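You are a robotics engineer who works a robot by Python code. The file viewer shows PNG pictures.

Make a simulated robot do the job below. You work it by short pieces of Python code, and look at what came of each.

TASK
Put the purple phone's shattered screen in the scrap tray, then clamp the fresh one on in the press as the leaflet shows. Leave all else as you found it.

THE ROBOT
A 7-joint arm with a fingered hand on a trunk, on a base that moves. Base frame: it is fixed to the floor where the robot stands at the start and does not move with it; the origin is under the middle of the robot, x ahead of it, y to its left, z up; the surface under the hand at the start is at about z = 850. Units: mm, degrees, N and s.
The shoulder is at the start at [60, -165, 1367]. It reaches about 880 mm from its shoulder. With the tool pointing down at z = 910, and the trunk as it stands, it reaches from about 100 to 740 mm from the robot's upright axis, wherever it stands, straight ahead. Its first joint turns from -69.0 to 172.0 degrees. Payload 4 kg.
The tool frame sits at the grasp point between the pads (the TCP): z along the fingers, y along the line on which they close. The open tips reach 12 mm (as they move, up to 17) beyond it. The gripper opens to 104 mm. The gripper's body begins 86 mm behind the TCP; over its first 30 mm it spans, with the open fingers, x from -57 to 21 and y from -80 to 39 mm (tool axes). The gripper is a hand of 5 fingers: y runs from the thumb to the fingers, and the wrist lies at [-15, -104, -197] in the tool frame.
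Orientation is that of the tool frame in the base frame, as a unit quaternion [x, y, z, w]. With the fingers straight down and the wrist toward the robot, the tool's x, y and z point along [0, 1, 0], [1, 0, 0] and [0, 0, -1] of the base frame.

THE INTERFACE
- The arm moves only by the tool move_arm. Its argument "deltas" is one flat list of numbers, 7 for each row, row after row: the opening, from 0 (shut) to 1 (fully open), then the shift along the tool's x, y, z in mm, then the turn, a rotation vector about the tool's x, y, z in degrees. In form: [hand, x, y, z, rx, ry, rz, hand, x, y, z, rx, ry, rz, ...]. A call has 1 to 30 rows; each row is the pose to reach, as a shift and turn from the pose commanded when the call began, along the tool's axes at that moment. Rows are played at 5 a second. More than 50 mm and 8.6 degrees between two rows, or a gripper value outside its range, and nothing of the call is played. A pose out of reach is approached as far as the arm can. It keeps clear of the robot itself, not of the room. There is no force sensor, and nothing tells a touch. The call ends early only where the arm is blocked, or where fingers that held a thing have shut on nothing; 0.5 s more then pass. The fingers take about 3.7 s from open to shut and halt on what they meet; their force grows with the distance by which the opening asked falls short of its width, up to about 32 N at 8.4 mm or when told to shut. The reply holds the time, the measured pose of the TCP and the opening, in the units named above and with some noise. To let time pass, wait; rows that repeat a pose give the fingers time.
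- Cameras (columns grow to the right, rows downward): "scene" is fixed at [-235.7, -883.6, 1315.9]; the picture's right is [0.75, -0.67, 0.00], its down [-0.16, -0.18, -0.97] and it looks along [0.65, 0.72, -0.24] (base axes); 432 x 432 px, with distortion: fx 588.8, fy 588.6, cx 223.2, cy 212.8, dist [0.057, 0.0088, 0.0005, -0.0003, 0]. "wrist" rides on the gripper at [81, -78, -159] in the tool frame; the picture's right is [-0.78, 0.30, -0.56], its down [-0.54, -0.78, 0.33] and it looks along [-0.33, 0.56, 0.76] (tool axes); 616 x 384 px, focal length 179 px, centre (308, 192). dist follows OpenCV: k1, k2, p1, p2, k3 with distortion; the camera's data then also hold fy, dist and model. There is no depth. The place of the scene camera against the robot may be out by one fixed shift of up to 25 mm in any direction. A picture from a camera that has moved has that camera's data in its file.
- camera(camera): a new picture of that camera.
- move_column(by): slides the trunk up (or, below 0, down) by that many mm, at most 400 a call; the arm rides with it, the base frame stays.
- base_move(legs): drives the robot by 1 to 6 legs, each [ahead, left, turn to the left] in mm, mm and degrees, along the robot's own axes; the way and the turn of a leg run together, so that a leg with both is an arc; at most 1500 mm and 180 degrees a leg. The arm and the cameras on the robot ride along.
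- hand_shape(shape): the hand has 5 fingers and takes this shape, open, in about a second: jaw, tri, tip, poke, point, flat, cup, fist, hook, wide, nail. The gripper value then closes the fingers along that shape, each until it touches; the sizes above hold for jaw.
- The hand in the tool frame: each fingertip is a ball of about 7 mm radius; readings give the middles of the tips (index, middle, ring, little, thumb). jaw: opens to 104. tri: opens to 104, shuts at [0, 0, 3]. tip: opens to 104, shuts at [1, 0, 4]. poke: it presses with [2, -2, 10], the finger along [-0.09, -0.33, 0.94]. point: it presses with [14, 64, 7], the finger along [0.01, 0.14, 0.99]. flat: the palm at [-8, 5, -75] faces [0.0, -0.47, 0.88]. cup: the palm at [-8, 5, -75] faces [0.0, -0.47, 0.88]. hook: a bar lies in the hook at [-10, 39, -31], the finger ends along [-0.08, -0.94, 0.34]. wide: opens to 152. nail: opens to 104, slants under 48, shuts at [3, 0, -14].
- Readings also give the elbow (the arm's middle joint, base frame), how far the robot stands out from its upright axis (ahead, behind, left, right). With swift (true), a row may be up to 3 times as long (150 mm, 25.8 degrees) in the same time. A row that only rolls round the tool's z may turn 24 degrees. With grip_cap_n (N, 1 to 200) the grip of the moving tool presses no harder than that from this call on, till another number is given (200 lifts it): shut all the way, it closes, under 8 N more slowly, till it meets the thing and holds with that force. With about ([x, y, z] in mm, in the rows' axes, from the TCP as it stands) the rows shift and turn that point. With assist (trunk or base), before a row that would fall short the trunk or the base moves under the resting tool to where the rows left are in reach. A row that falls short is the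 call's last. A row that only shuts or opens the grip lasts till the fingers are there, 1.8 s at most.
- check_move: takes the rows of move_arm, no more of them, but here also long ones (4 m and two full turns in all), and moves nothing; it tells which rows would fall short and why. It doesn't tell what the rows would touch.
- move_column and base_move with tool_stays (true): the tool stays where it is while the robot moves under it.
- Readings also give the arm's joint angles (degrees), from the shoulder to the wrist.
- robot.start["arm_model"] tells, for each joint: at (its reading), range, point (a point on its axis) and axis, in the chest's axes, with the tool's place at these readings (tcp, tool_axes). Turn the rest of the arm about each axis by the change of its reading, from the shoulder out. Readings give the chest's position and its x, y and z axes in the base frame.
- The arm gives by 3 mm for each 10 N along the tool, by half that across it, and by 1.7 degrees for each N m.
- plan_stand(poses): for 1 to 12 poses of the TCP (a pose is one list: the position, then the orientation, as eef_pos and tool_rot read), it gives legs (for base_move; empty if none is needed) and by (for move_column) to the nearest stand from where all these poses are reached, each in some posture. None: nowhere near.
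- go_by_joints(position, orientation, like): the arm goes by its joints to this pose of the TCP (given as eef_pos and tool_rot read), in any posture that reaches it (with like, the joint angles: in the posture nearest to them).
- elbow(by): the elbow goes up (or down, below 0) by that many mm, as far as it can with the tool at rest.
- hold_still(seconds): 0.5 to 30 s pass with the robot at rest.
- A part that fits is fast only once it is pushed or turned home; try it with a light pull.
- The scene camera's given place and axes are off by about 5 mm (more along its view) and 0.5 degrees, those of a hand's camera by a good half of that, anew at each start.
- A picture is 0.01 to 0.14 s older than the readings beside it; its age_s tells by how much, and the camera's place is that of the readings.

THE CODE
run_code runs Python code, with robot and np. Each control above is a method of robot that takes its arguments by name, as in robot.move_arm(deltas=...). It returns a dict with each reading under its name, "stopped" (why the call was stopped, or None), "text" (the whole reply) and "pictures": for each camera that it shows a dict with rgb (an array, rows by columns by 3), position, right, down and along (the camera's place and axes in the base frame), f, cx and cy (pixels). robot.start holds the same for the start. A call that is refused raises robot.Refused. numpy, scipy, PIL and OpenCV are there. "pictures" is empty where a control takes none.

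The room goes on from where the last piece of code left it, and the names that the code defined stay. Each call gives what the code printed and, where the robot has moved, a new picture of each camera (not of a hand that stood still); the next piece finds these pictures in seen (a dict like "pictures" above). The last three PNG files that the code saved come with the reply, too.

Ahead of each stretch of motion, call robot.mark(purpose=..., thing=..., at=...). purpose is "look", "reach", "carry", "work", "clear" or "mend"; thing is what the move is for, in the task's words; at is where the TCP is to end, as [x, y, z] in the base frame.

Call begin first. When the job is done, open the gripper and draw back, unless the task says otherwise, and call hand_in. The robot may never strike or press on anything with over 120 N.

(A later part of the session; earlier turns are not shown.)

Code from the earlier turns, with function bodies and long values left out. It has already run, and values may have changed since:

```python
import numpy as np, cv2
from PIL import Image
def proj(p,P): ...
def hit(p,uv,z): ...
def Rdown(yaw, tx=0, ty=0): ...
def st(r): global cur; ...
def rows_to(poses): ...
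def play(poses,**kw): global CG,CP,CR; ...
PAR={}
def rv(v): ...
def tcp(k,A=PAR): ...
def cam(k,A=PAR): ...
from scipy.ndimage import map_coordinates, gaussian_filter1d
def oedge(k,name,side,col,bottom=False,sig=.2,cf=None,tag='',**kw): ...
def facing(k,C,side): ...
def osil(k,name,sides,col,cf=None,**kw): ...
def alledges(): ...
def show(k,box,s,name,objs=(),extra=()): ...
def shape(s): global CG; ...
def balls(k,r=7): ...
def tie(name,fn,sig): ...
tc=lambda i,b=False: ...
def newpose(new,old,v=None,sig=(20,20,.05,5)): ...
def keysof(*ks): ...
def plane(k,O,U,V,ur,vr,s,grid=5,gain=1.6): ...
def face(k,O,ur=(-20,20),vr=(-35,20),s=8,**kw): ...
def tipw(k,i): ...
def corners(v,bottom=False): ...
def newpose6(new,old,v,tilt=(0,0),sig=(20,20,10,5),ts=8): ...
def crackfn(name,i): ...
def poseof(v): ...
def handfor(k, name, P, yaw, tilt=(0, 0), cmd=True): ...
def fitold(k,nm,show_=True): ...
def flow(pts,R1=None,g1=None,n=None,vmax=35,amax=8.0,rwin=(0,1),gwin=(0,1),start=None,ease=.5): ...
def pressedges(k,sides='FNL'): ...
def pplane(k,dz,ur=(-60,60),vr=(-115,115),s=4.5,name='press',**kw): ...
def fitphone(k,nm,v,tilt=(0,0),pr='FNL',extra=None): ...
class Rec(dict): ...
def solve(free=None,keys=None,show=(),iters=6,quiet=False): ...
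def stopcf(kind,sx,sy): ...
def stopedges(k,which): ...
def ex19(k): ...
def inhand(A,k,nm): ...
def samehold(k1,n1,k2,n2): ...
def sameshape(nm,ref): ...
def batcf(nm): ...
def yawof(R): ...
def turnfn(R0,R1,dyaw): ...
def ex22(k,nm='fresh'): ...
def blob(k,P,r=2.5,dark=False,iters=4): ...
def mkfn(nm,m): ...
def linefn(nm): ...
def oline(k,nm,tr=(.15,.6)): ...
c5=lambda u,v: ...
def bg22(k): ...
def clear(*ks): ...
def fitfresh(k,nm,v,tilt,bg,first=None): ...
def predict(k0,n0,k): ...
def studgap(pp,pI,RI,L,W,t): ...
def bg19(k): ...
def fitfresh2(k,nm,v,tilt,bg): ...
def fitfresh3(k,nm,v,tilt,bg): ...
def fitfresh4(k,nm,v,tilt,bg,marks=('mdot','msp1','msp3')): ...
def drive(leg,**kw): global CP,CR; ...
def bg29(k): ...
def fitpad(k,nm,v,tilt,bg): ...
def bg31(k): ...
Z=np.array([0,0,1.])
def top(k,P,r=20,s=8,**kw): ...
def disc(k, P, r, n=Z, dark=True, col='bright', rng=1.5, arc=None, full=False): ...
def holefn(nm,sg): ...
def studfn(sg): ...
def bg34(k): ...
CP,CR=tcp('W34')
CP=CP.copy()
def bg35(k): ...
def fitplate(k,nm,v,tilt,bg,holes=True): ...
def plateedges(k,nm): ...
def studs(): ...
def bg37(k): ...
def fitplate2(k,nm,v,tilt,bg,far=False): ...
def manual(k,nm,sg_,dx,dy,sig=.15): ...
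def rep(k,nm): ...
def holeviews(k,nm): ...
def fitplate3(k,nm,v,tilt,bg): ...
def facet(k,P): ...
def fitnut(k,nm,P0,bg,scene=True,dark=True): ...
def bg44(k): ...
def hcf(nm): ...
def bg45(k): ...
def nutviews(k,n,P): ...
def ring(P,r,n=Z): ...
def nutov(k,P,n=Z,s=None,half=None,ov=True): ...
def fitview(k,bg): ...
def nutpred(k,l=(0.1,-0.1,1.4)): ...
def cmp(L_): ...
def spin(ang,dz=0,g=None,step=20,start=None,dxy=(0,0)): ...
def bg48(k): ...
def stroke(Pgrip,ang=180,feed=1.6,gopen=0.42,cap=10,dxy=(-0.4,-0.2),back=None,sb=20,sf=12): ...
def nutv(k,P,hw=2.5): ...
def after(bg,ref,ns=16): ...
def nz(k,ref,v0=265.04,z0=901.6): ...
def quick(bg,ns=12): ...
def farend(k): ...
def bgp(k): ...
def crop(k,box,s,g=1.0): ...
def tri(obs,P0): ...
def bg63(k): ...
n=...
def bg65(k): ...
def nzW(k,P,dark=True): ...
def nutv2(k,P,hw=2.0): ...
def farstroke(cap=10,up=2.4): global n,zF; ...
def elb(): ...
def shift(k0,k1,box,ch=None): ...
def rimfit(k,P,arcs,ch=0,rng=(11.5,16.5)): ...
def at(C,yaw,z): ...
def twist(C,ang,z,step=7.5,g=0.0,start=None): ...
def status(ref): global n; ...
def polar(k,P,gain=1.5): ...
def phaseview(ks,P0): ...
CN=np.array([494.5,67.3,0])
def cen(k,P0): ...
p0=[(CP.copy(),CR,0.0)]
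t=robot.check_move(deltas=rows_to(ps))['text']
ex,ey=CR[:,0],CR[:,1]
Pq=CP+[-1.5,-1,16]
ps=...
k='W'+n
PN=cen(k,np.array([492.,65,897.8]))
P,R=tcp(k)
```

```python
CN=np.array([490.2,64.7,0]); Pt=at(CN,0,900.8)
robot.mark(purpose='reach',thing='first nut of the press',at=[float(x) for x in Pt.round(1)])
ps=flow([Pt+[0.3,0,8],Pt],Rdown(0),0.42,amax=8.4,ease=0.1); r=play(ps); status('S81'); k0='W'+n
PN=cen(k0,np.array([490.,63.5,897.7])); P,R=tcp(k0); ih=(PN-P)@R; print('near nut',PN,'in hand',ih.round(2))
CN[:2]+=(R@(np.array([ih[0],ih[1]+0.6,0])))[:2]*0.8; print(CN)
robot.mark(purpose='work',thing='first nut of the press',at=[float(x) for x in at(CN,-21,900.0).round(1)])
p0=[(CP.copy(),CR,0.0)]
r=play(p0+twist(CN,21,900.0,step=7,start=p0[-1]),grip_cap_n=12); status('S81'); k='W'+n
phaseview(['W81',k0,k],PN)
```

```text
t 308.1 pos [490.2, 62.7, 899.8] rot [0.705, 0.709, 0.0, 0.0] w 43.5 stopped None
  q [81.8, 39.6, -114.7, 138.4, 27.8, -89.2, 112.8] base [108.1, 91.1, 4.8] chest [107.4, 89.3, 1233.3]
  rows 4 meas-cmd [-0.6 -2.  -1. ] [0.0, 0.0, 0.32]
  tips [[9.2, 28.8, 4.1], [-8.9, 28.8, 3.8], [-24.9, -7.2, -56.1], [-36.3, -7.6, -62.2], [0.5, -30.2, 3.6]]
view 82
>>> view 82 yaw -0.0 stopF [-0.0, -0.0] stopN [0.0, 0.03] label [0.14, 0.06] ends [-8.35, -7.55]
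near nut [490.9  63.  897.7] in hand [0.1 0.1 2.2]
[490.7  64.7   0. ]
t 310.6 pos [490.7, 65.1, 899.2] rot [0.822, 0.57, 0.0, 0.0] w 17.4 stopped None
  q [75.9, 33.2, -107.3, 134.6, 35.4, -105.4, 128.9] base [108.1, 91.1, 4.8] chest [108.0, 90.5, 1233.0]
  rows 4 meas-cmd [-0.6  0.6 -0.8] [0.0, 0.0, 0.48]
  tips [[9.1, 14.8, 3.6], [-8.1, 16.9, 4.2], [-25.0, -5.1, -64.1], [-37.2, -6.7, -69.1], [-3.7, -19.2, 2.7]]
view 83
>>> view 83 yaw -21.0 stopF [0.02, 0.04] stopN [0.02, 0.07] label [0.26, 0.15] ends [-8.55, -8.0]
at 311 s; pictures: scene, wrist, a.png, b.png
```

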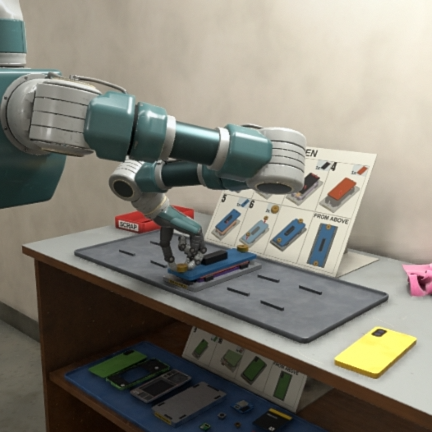

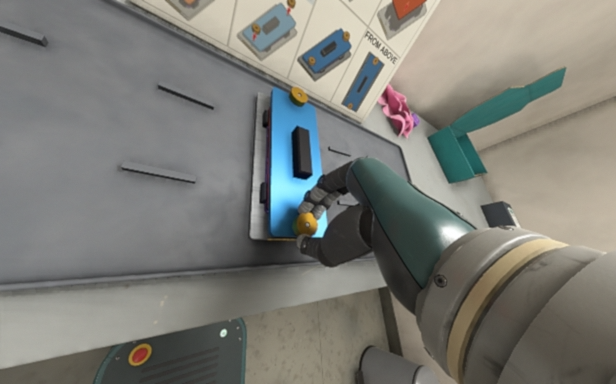

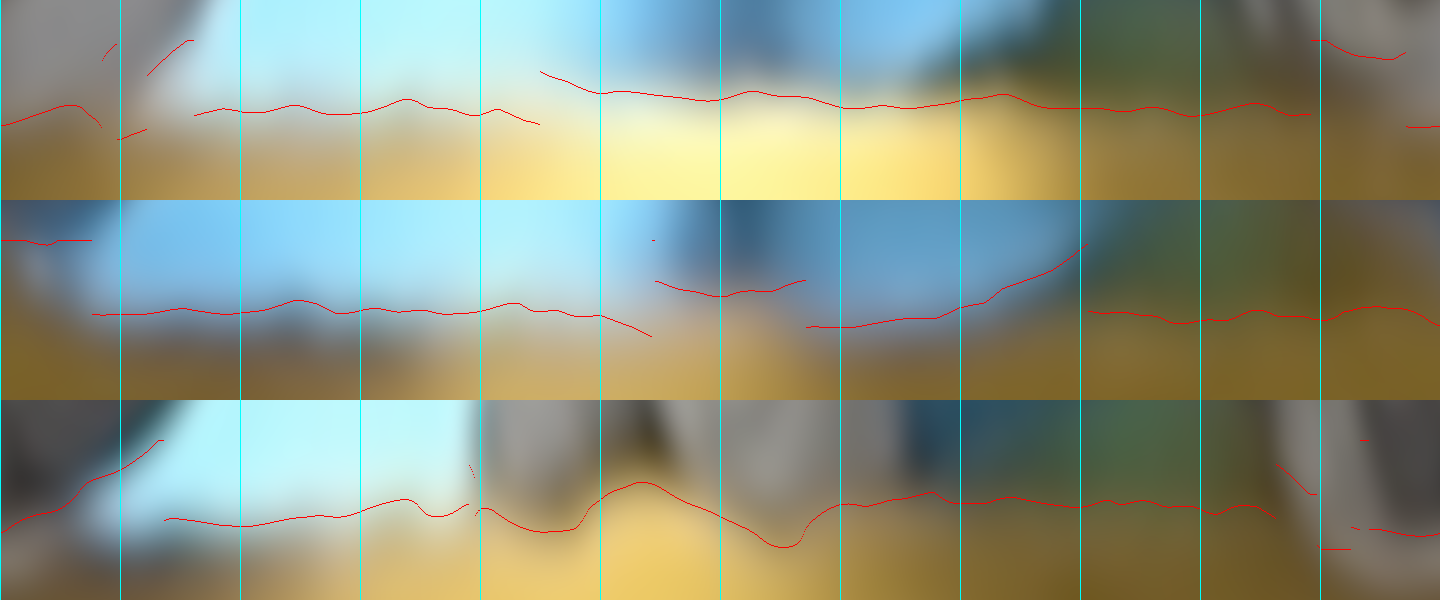

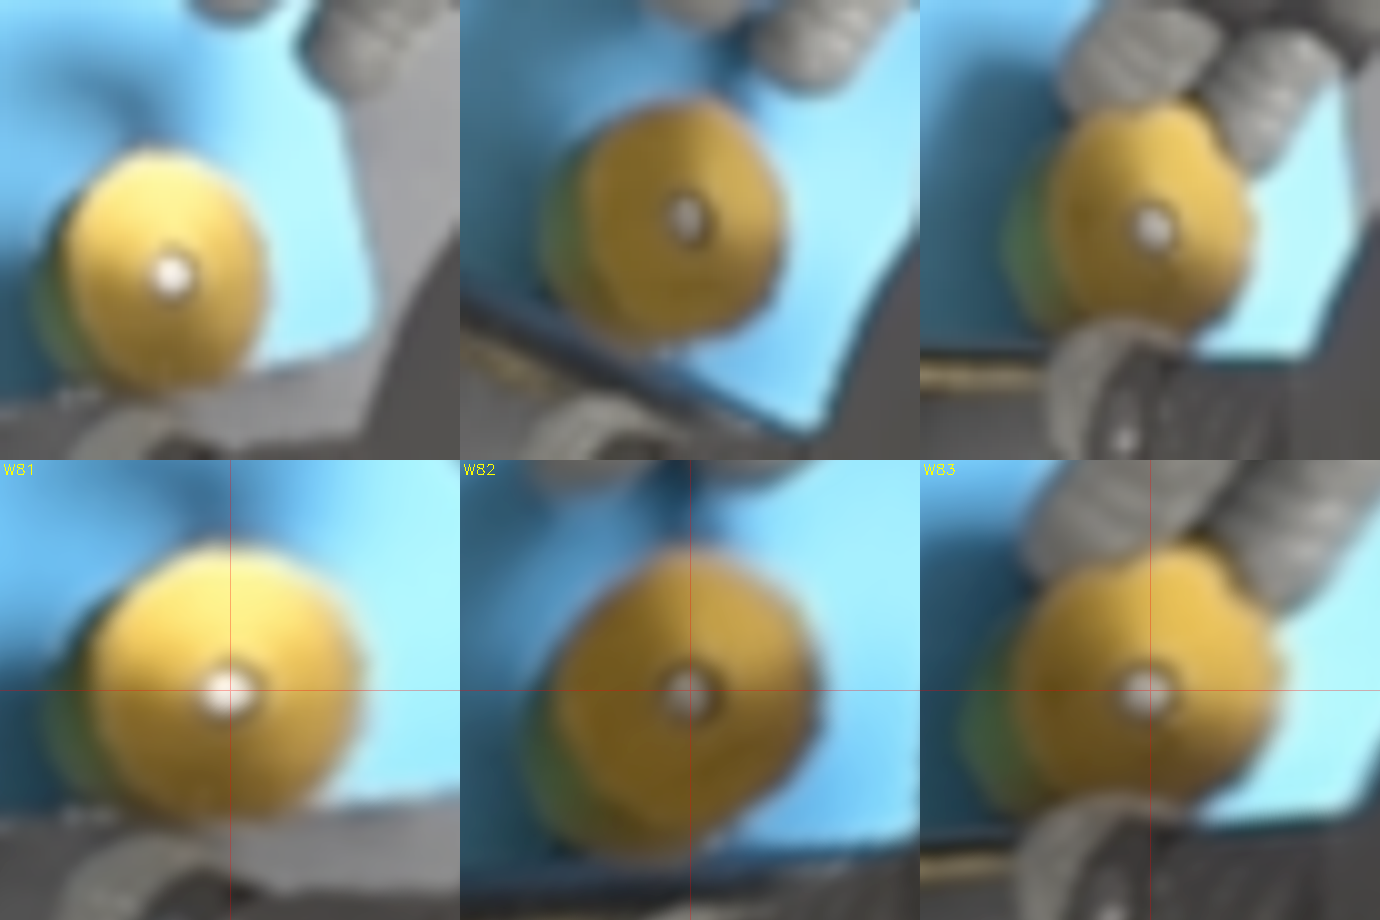

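```python
Pz=np.array([440.,40,1000.]); Rz=Rdown(-21)
p0=[(CP.copy(),CR,0.42)]
ps=p0+flow([CP+[0,0,25],Pz],Rz,1.0,gwin=(.2,.8),start=p0[-1],vmax=16,ease=.4)
t=robot.check_move(deltas=rows_to(ps))['text']; print(len(ps),t)
if t.startswith('every'):
    robot.mark(purpose='clear',thing='press',at=Pz.tolist())
    r=play(ps); n=quick(None,16); k='W'+n
    show(k,(178,72,378,272),6,'a.png')
    show('S'+n,(100,190,280,300),8,'b.png')
    Image.fromarray(np.hstack([np.array(Image.fromarray(robot.start['pictures']['scene']['rgb']).resize((756,756),Image.BICUBIC)),np.array(Image.fromarray(cam('S'+n)['rgb'].astype(np.uint8)).resize((756,756),Image.BICUBIC))])).save('c.png')
```

```text
12 would fall short: row 9, 10, 11, 12 (row 9: joint 4 at its end (1 is at the shoulder); short by 7.0 mm and 0.0 degrees; the last pose is in reach with the trunk moved by 100.0 mm; with assist the robot looks for a place from which the rows are in reach)
fingertips at the last pose, as now bent (base frame): [[457.0, 42.0, 995.0], [453.0, 25.0, 995.0], [425.0, 18.0, 1063.0], [420.0, 7.0, 1068.0], [420.0, 42.0, 996.0]]
at 311 s; pictures: scene, wrist
```

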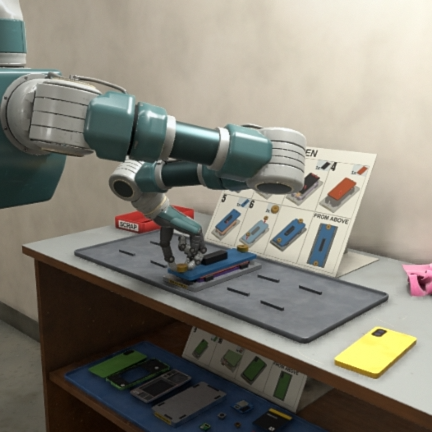

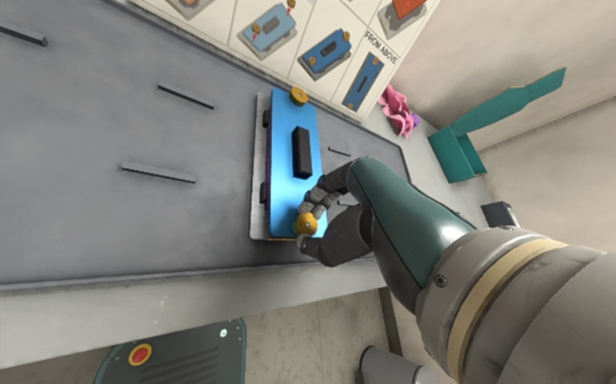

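```python
ok=False
for Pz in ([475,130,1020.],[490,130,1020.],[490,160,1010.],[510,140,1010.]):
    Pz=np.array(Pz); ps=p0+flow([CP+[0,0,25],Pz],Rz,1.0,gwin=(.2,.8),start=p0[-1],vmax=18,ease=.4)
    t=robot.check_move(deltas=rows_to(ps))['text']; print(Pz,len(ps),t[:150])
    if t.startswith('every'): ok=True; break
if ok:
    robot.mark(purpose='clear',thing='press',at=Pz.tolist())
    r=play(ps); n=quick(None,16); k='W'+n
    show(k,(208,112,408,312),6,'a.png')
    show('S'+n,(100,190,280,300),8,'b.png')
    Image.fromarray(np.hstack([np.array(Image.fromarray(np.asarray(robot.start['pictures']['scene']['rgb']).astype(np.uint8)).resize((756,756),Image.BICUBIC)),np.array(Image.fromarray(cam('S'+n)['rgb'].astype(np.uint8)).resize((756,756),Image.BICUBIC))])).save('c.png')
```

```text
[ 475.  130. 1020.] 13 every row is in reach
fingertips at the last pose, as now bent (base frame): [[492.0, 132.0, 1015.0], [487.0, 115.0, 1015.0], [460.0, 108.0, 1083.0], 
t 314.7 pos [475.0, 129.0, 1020.2] rot [0.824, 0.567, 0.001, -0.001] w 96.4 stopped None
  q [106.0, 16.4, -106.1, 134.6, 70.5, -100.8, 142.8] base [108.1, 91.1, 4.8] chest [107.9, 90.9, 1232.6]
  rows 13 meas-cmd [ 0.  -1.   0.2] [0.16, -0.03, 0.06]
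  tips [[8.6, 57.4, 2.9], [-8.8, 58.9, 3.8], [-24.7, -7.0, -56.0], [-36.3, -7.9, -62.3], [0.1, -60.1, 0.8]]
view 84
at 319 s; pictures: scene, wrist, a.png, b.png, c.png
```

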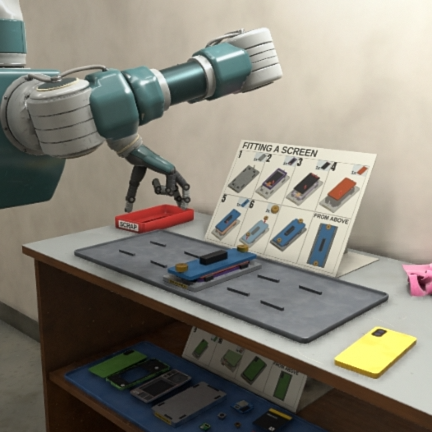

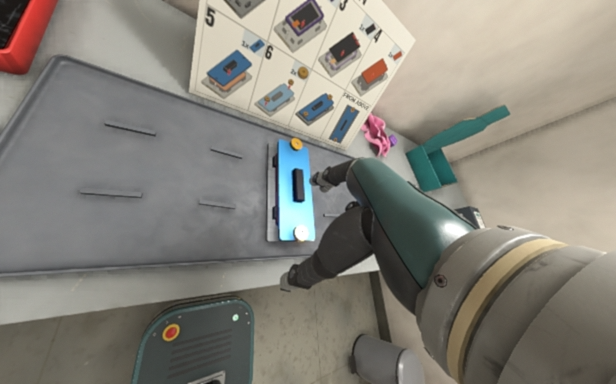

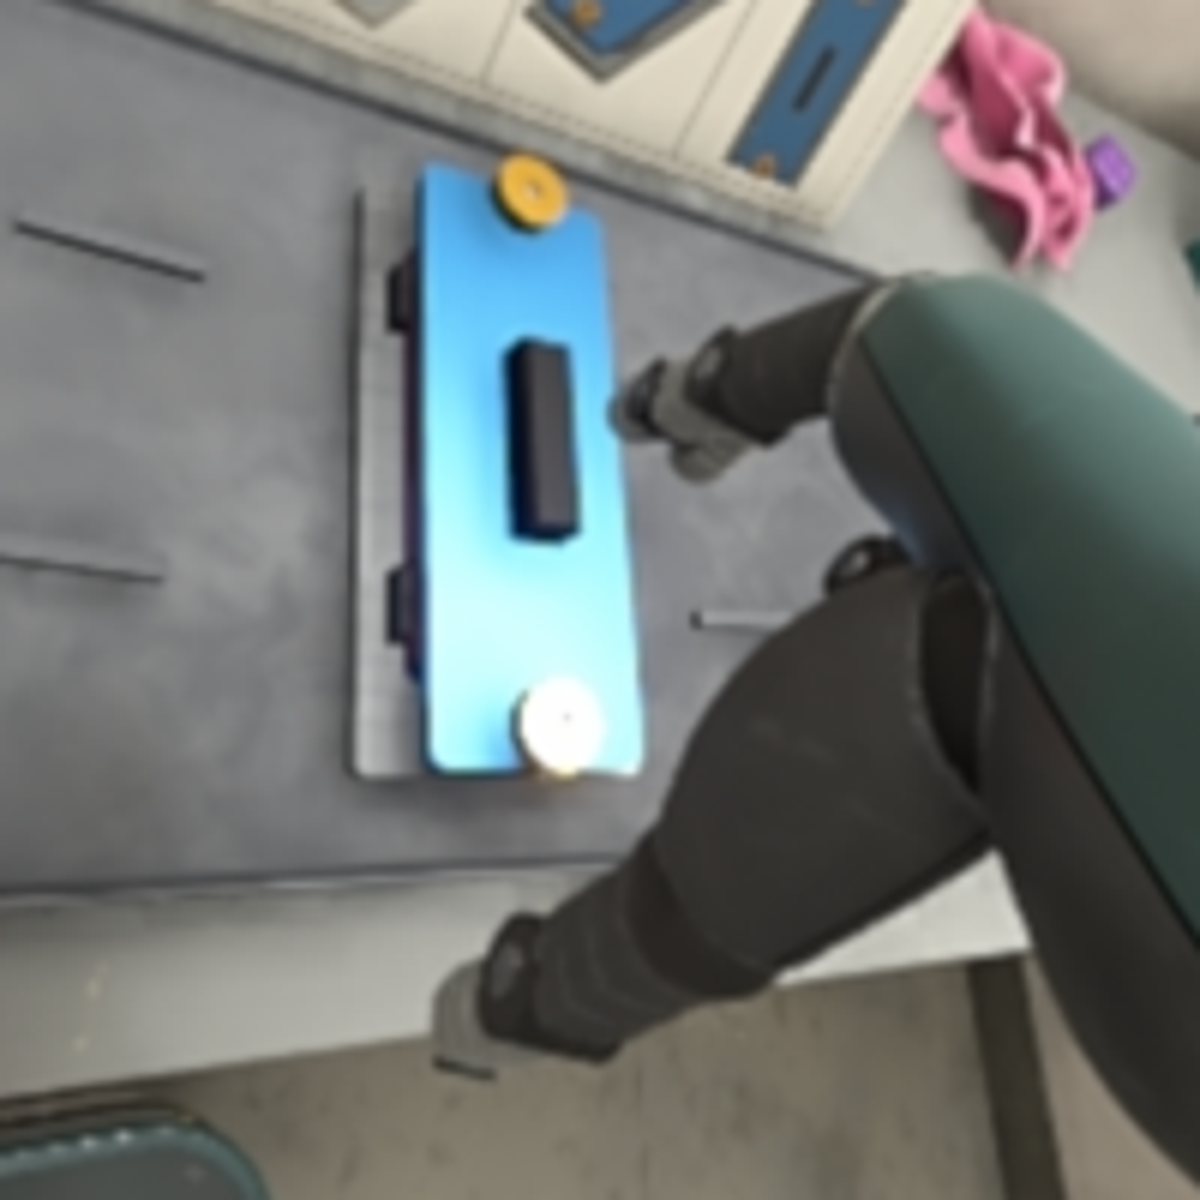

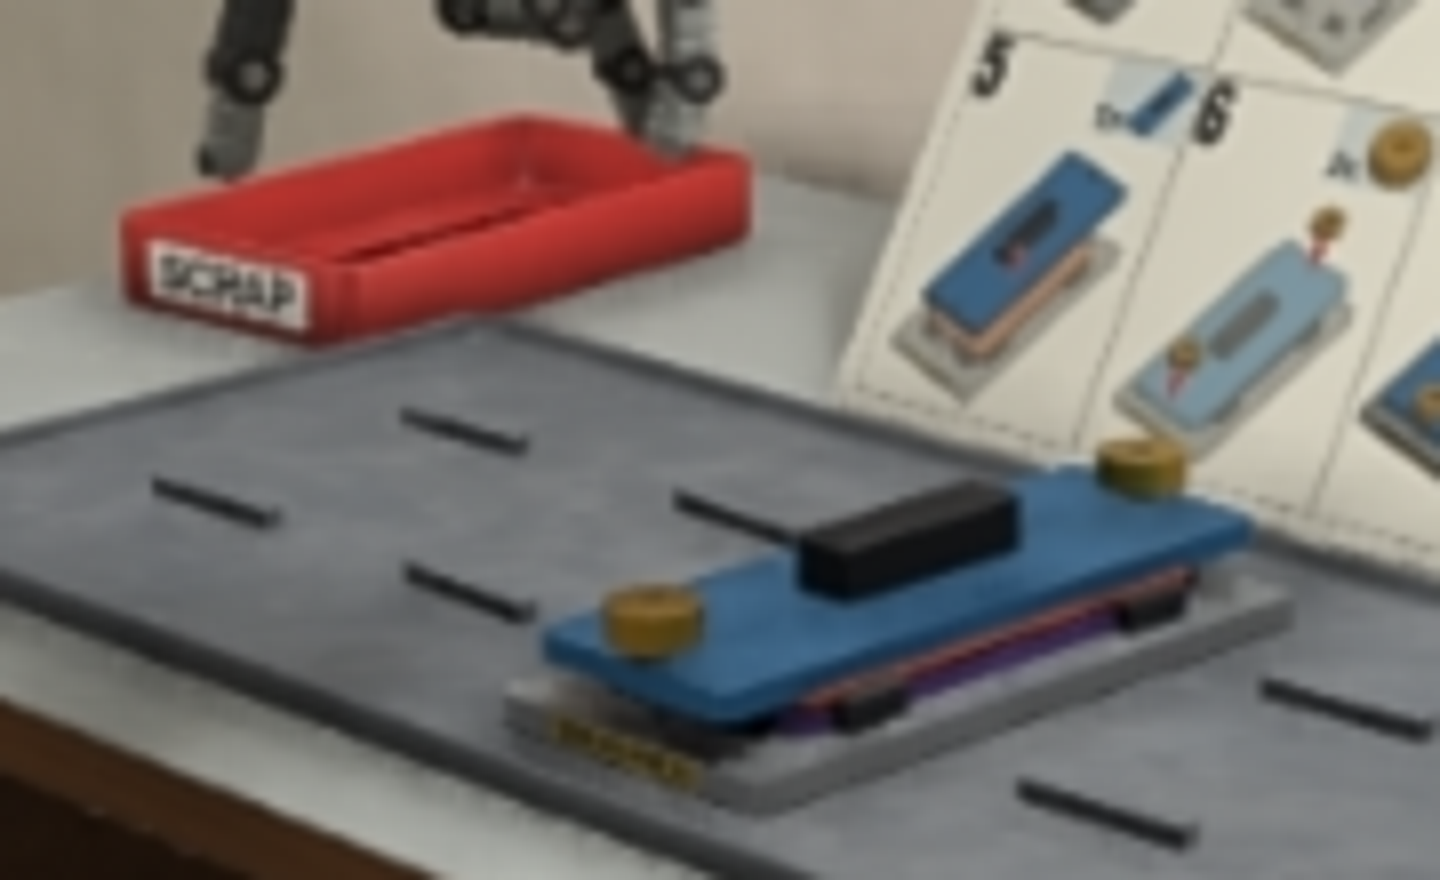

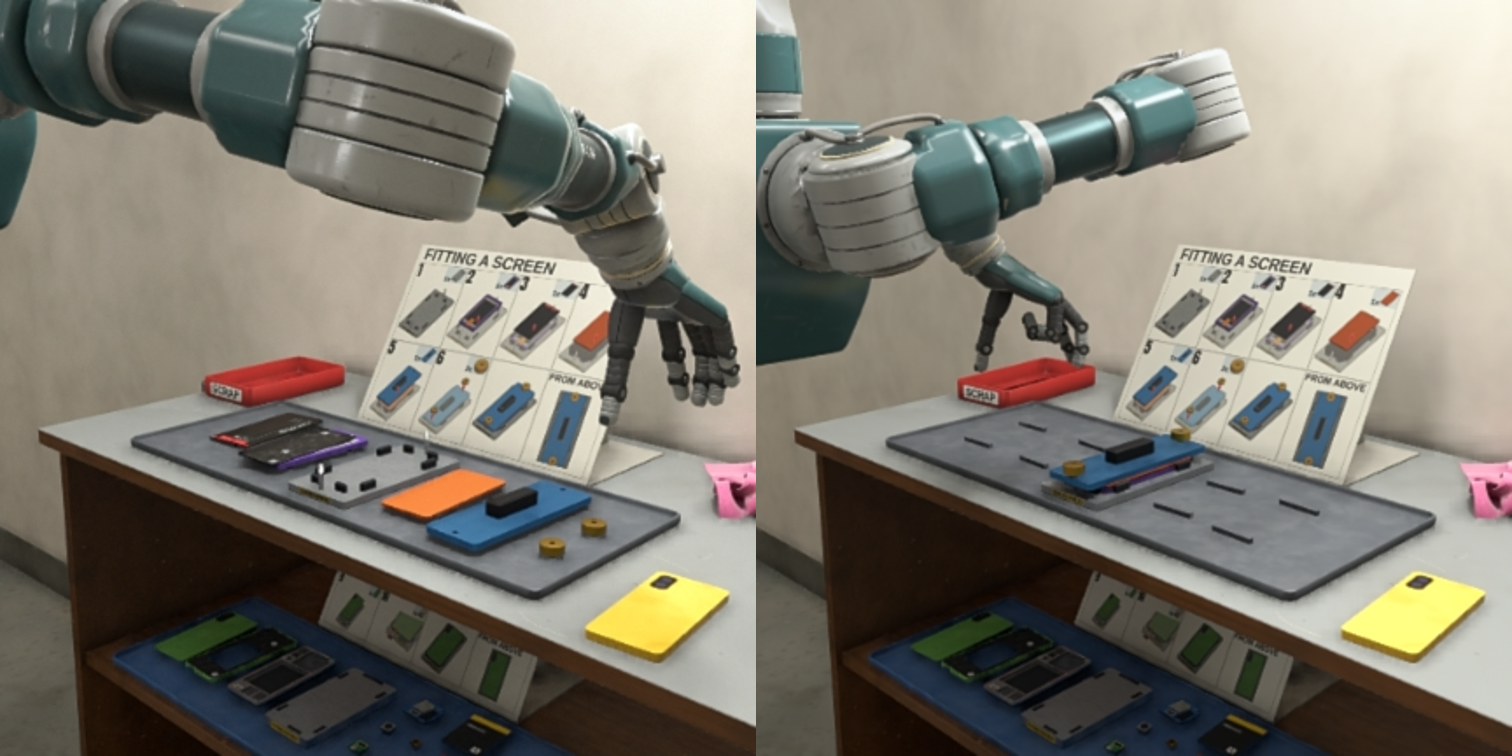

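```python
C=corners(PAR['phone21']); O=(C[1]+C[2])/2; U=(C[1]-C[2]); U[2]=0; U/=np.linalg.norm(U)
c=cam('S84')
sF=shift('S44','S84',(239,265,251,270)); sN=shift('S44','S84',(204,277,216,282))
dF=hit(c,np.array([245,267.5])+sF,867)-hit(c,np.array([245,267.5]),867); dN=hit(c,np.array([210,279.5])+sN,867)-hit(c,np.array([210,279.5]),867); print(dF,dN)
U2=U+(dF-dN)/112; U2/=np.linalg.norm(U2)
ims=[plane('S44',O,U,-Z,(-125,125),(-40,22),5,grid=5,gain=1.8),plane('S59',O,U,-Z,(-125,125),(-40,22),5,grid=5,gain=1.8),plane('S84',O+(dF+dN)/2,U2,-Z,(-125,125),(-40,22),5,grid=5,gain=1.8)]
Image.fromarray(np.vstack(ims)).save('a.png')
show('W74',(225,195,345,384),6,'b.png')
Image.fromarray(np.hstack([crop('W78',(385,115,465,205),8,1.3),crop('W74',(350,5,470,95),8,1.0)])).save('c.png')
```

```text
[-5.6 -1.8  0. ] [-6.8 -2.5  0. ]
at 319 s; pictures: a.png, b.png, c.png
```

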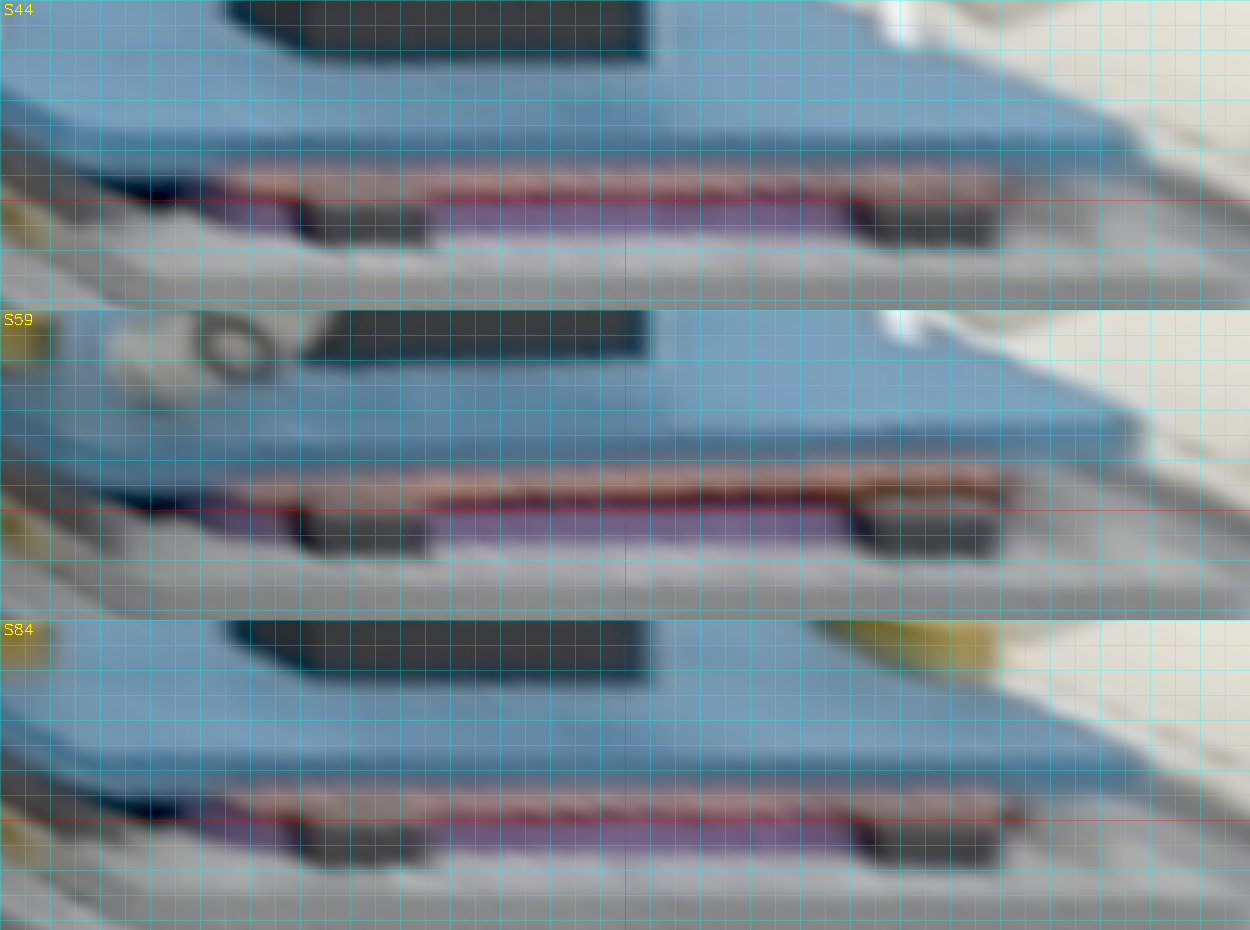

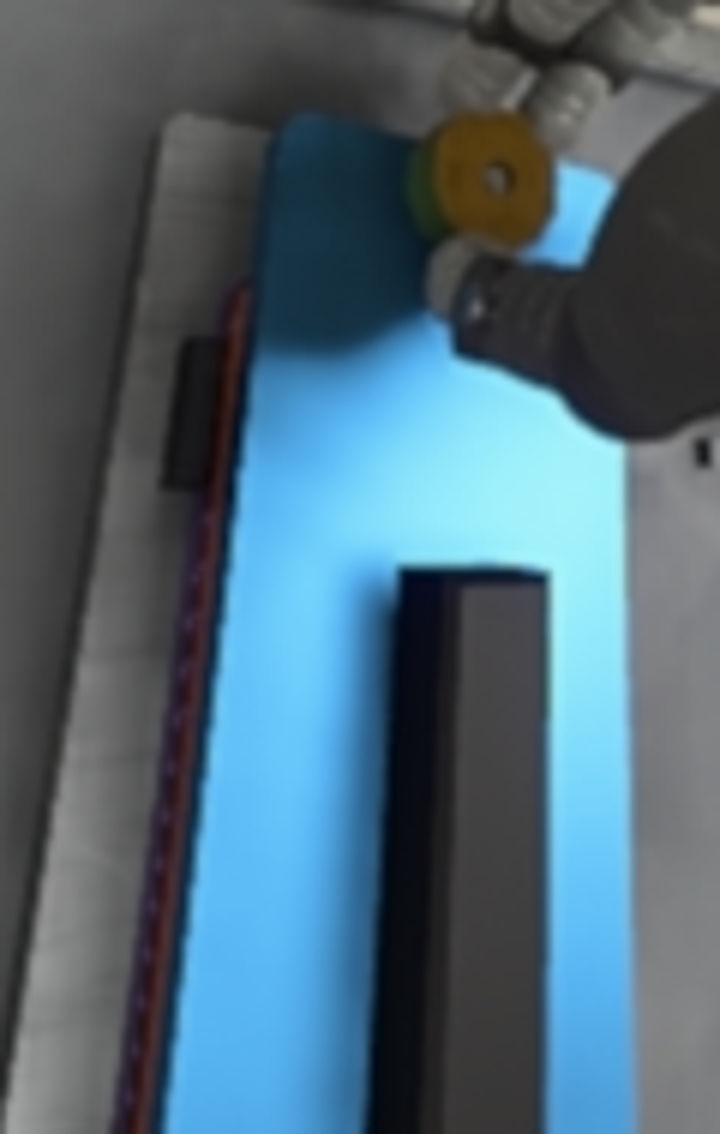

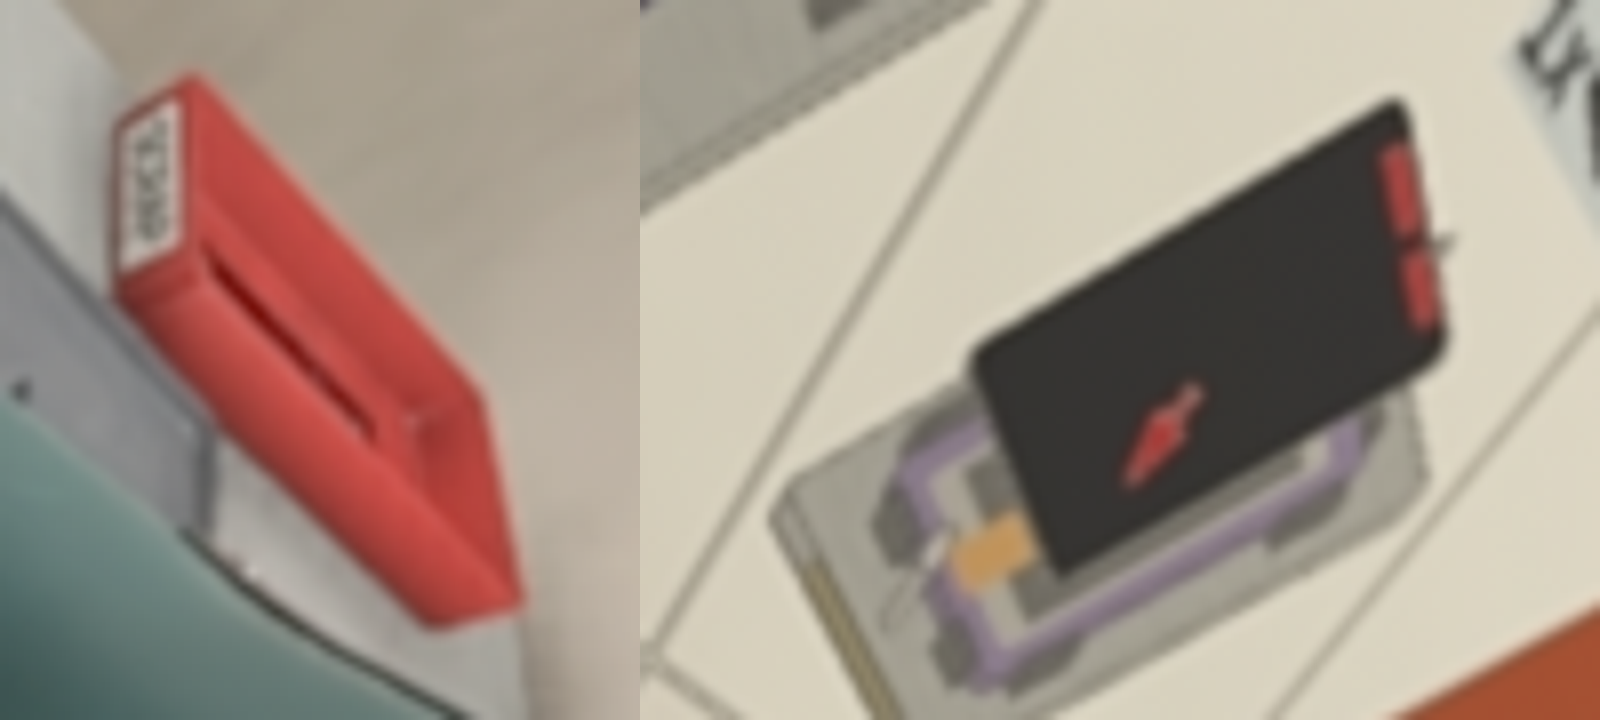

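Request:
hand_in()

```text
Handed in.
```

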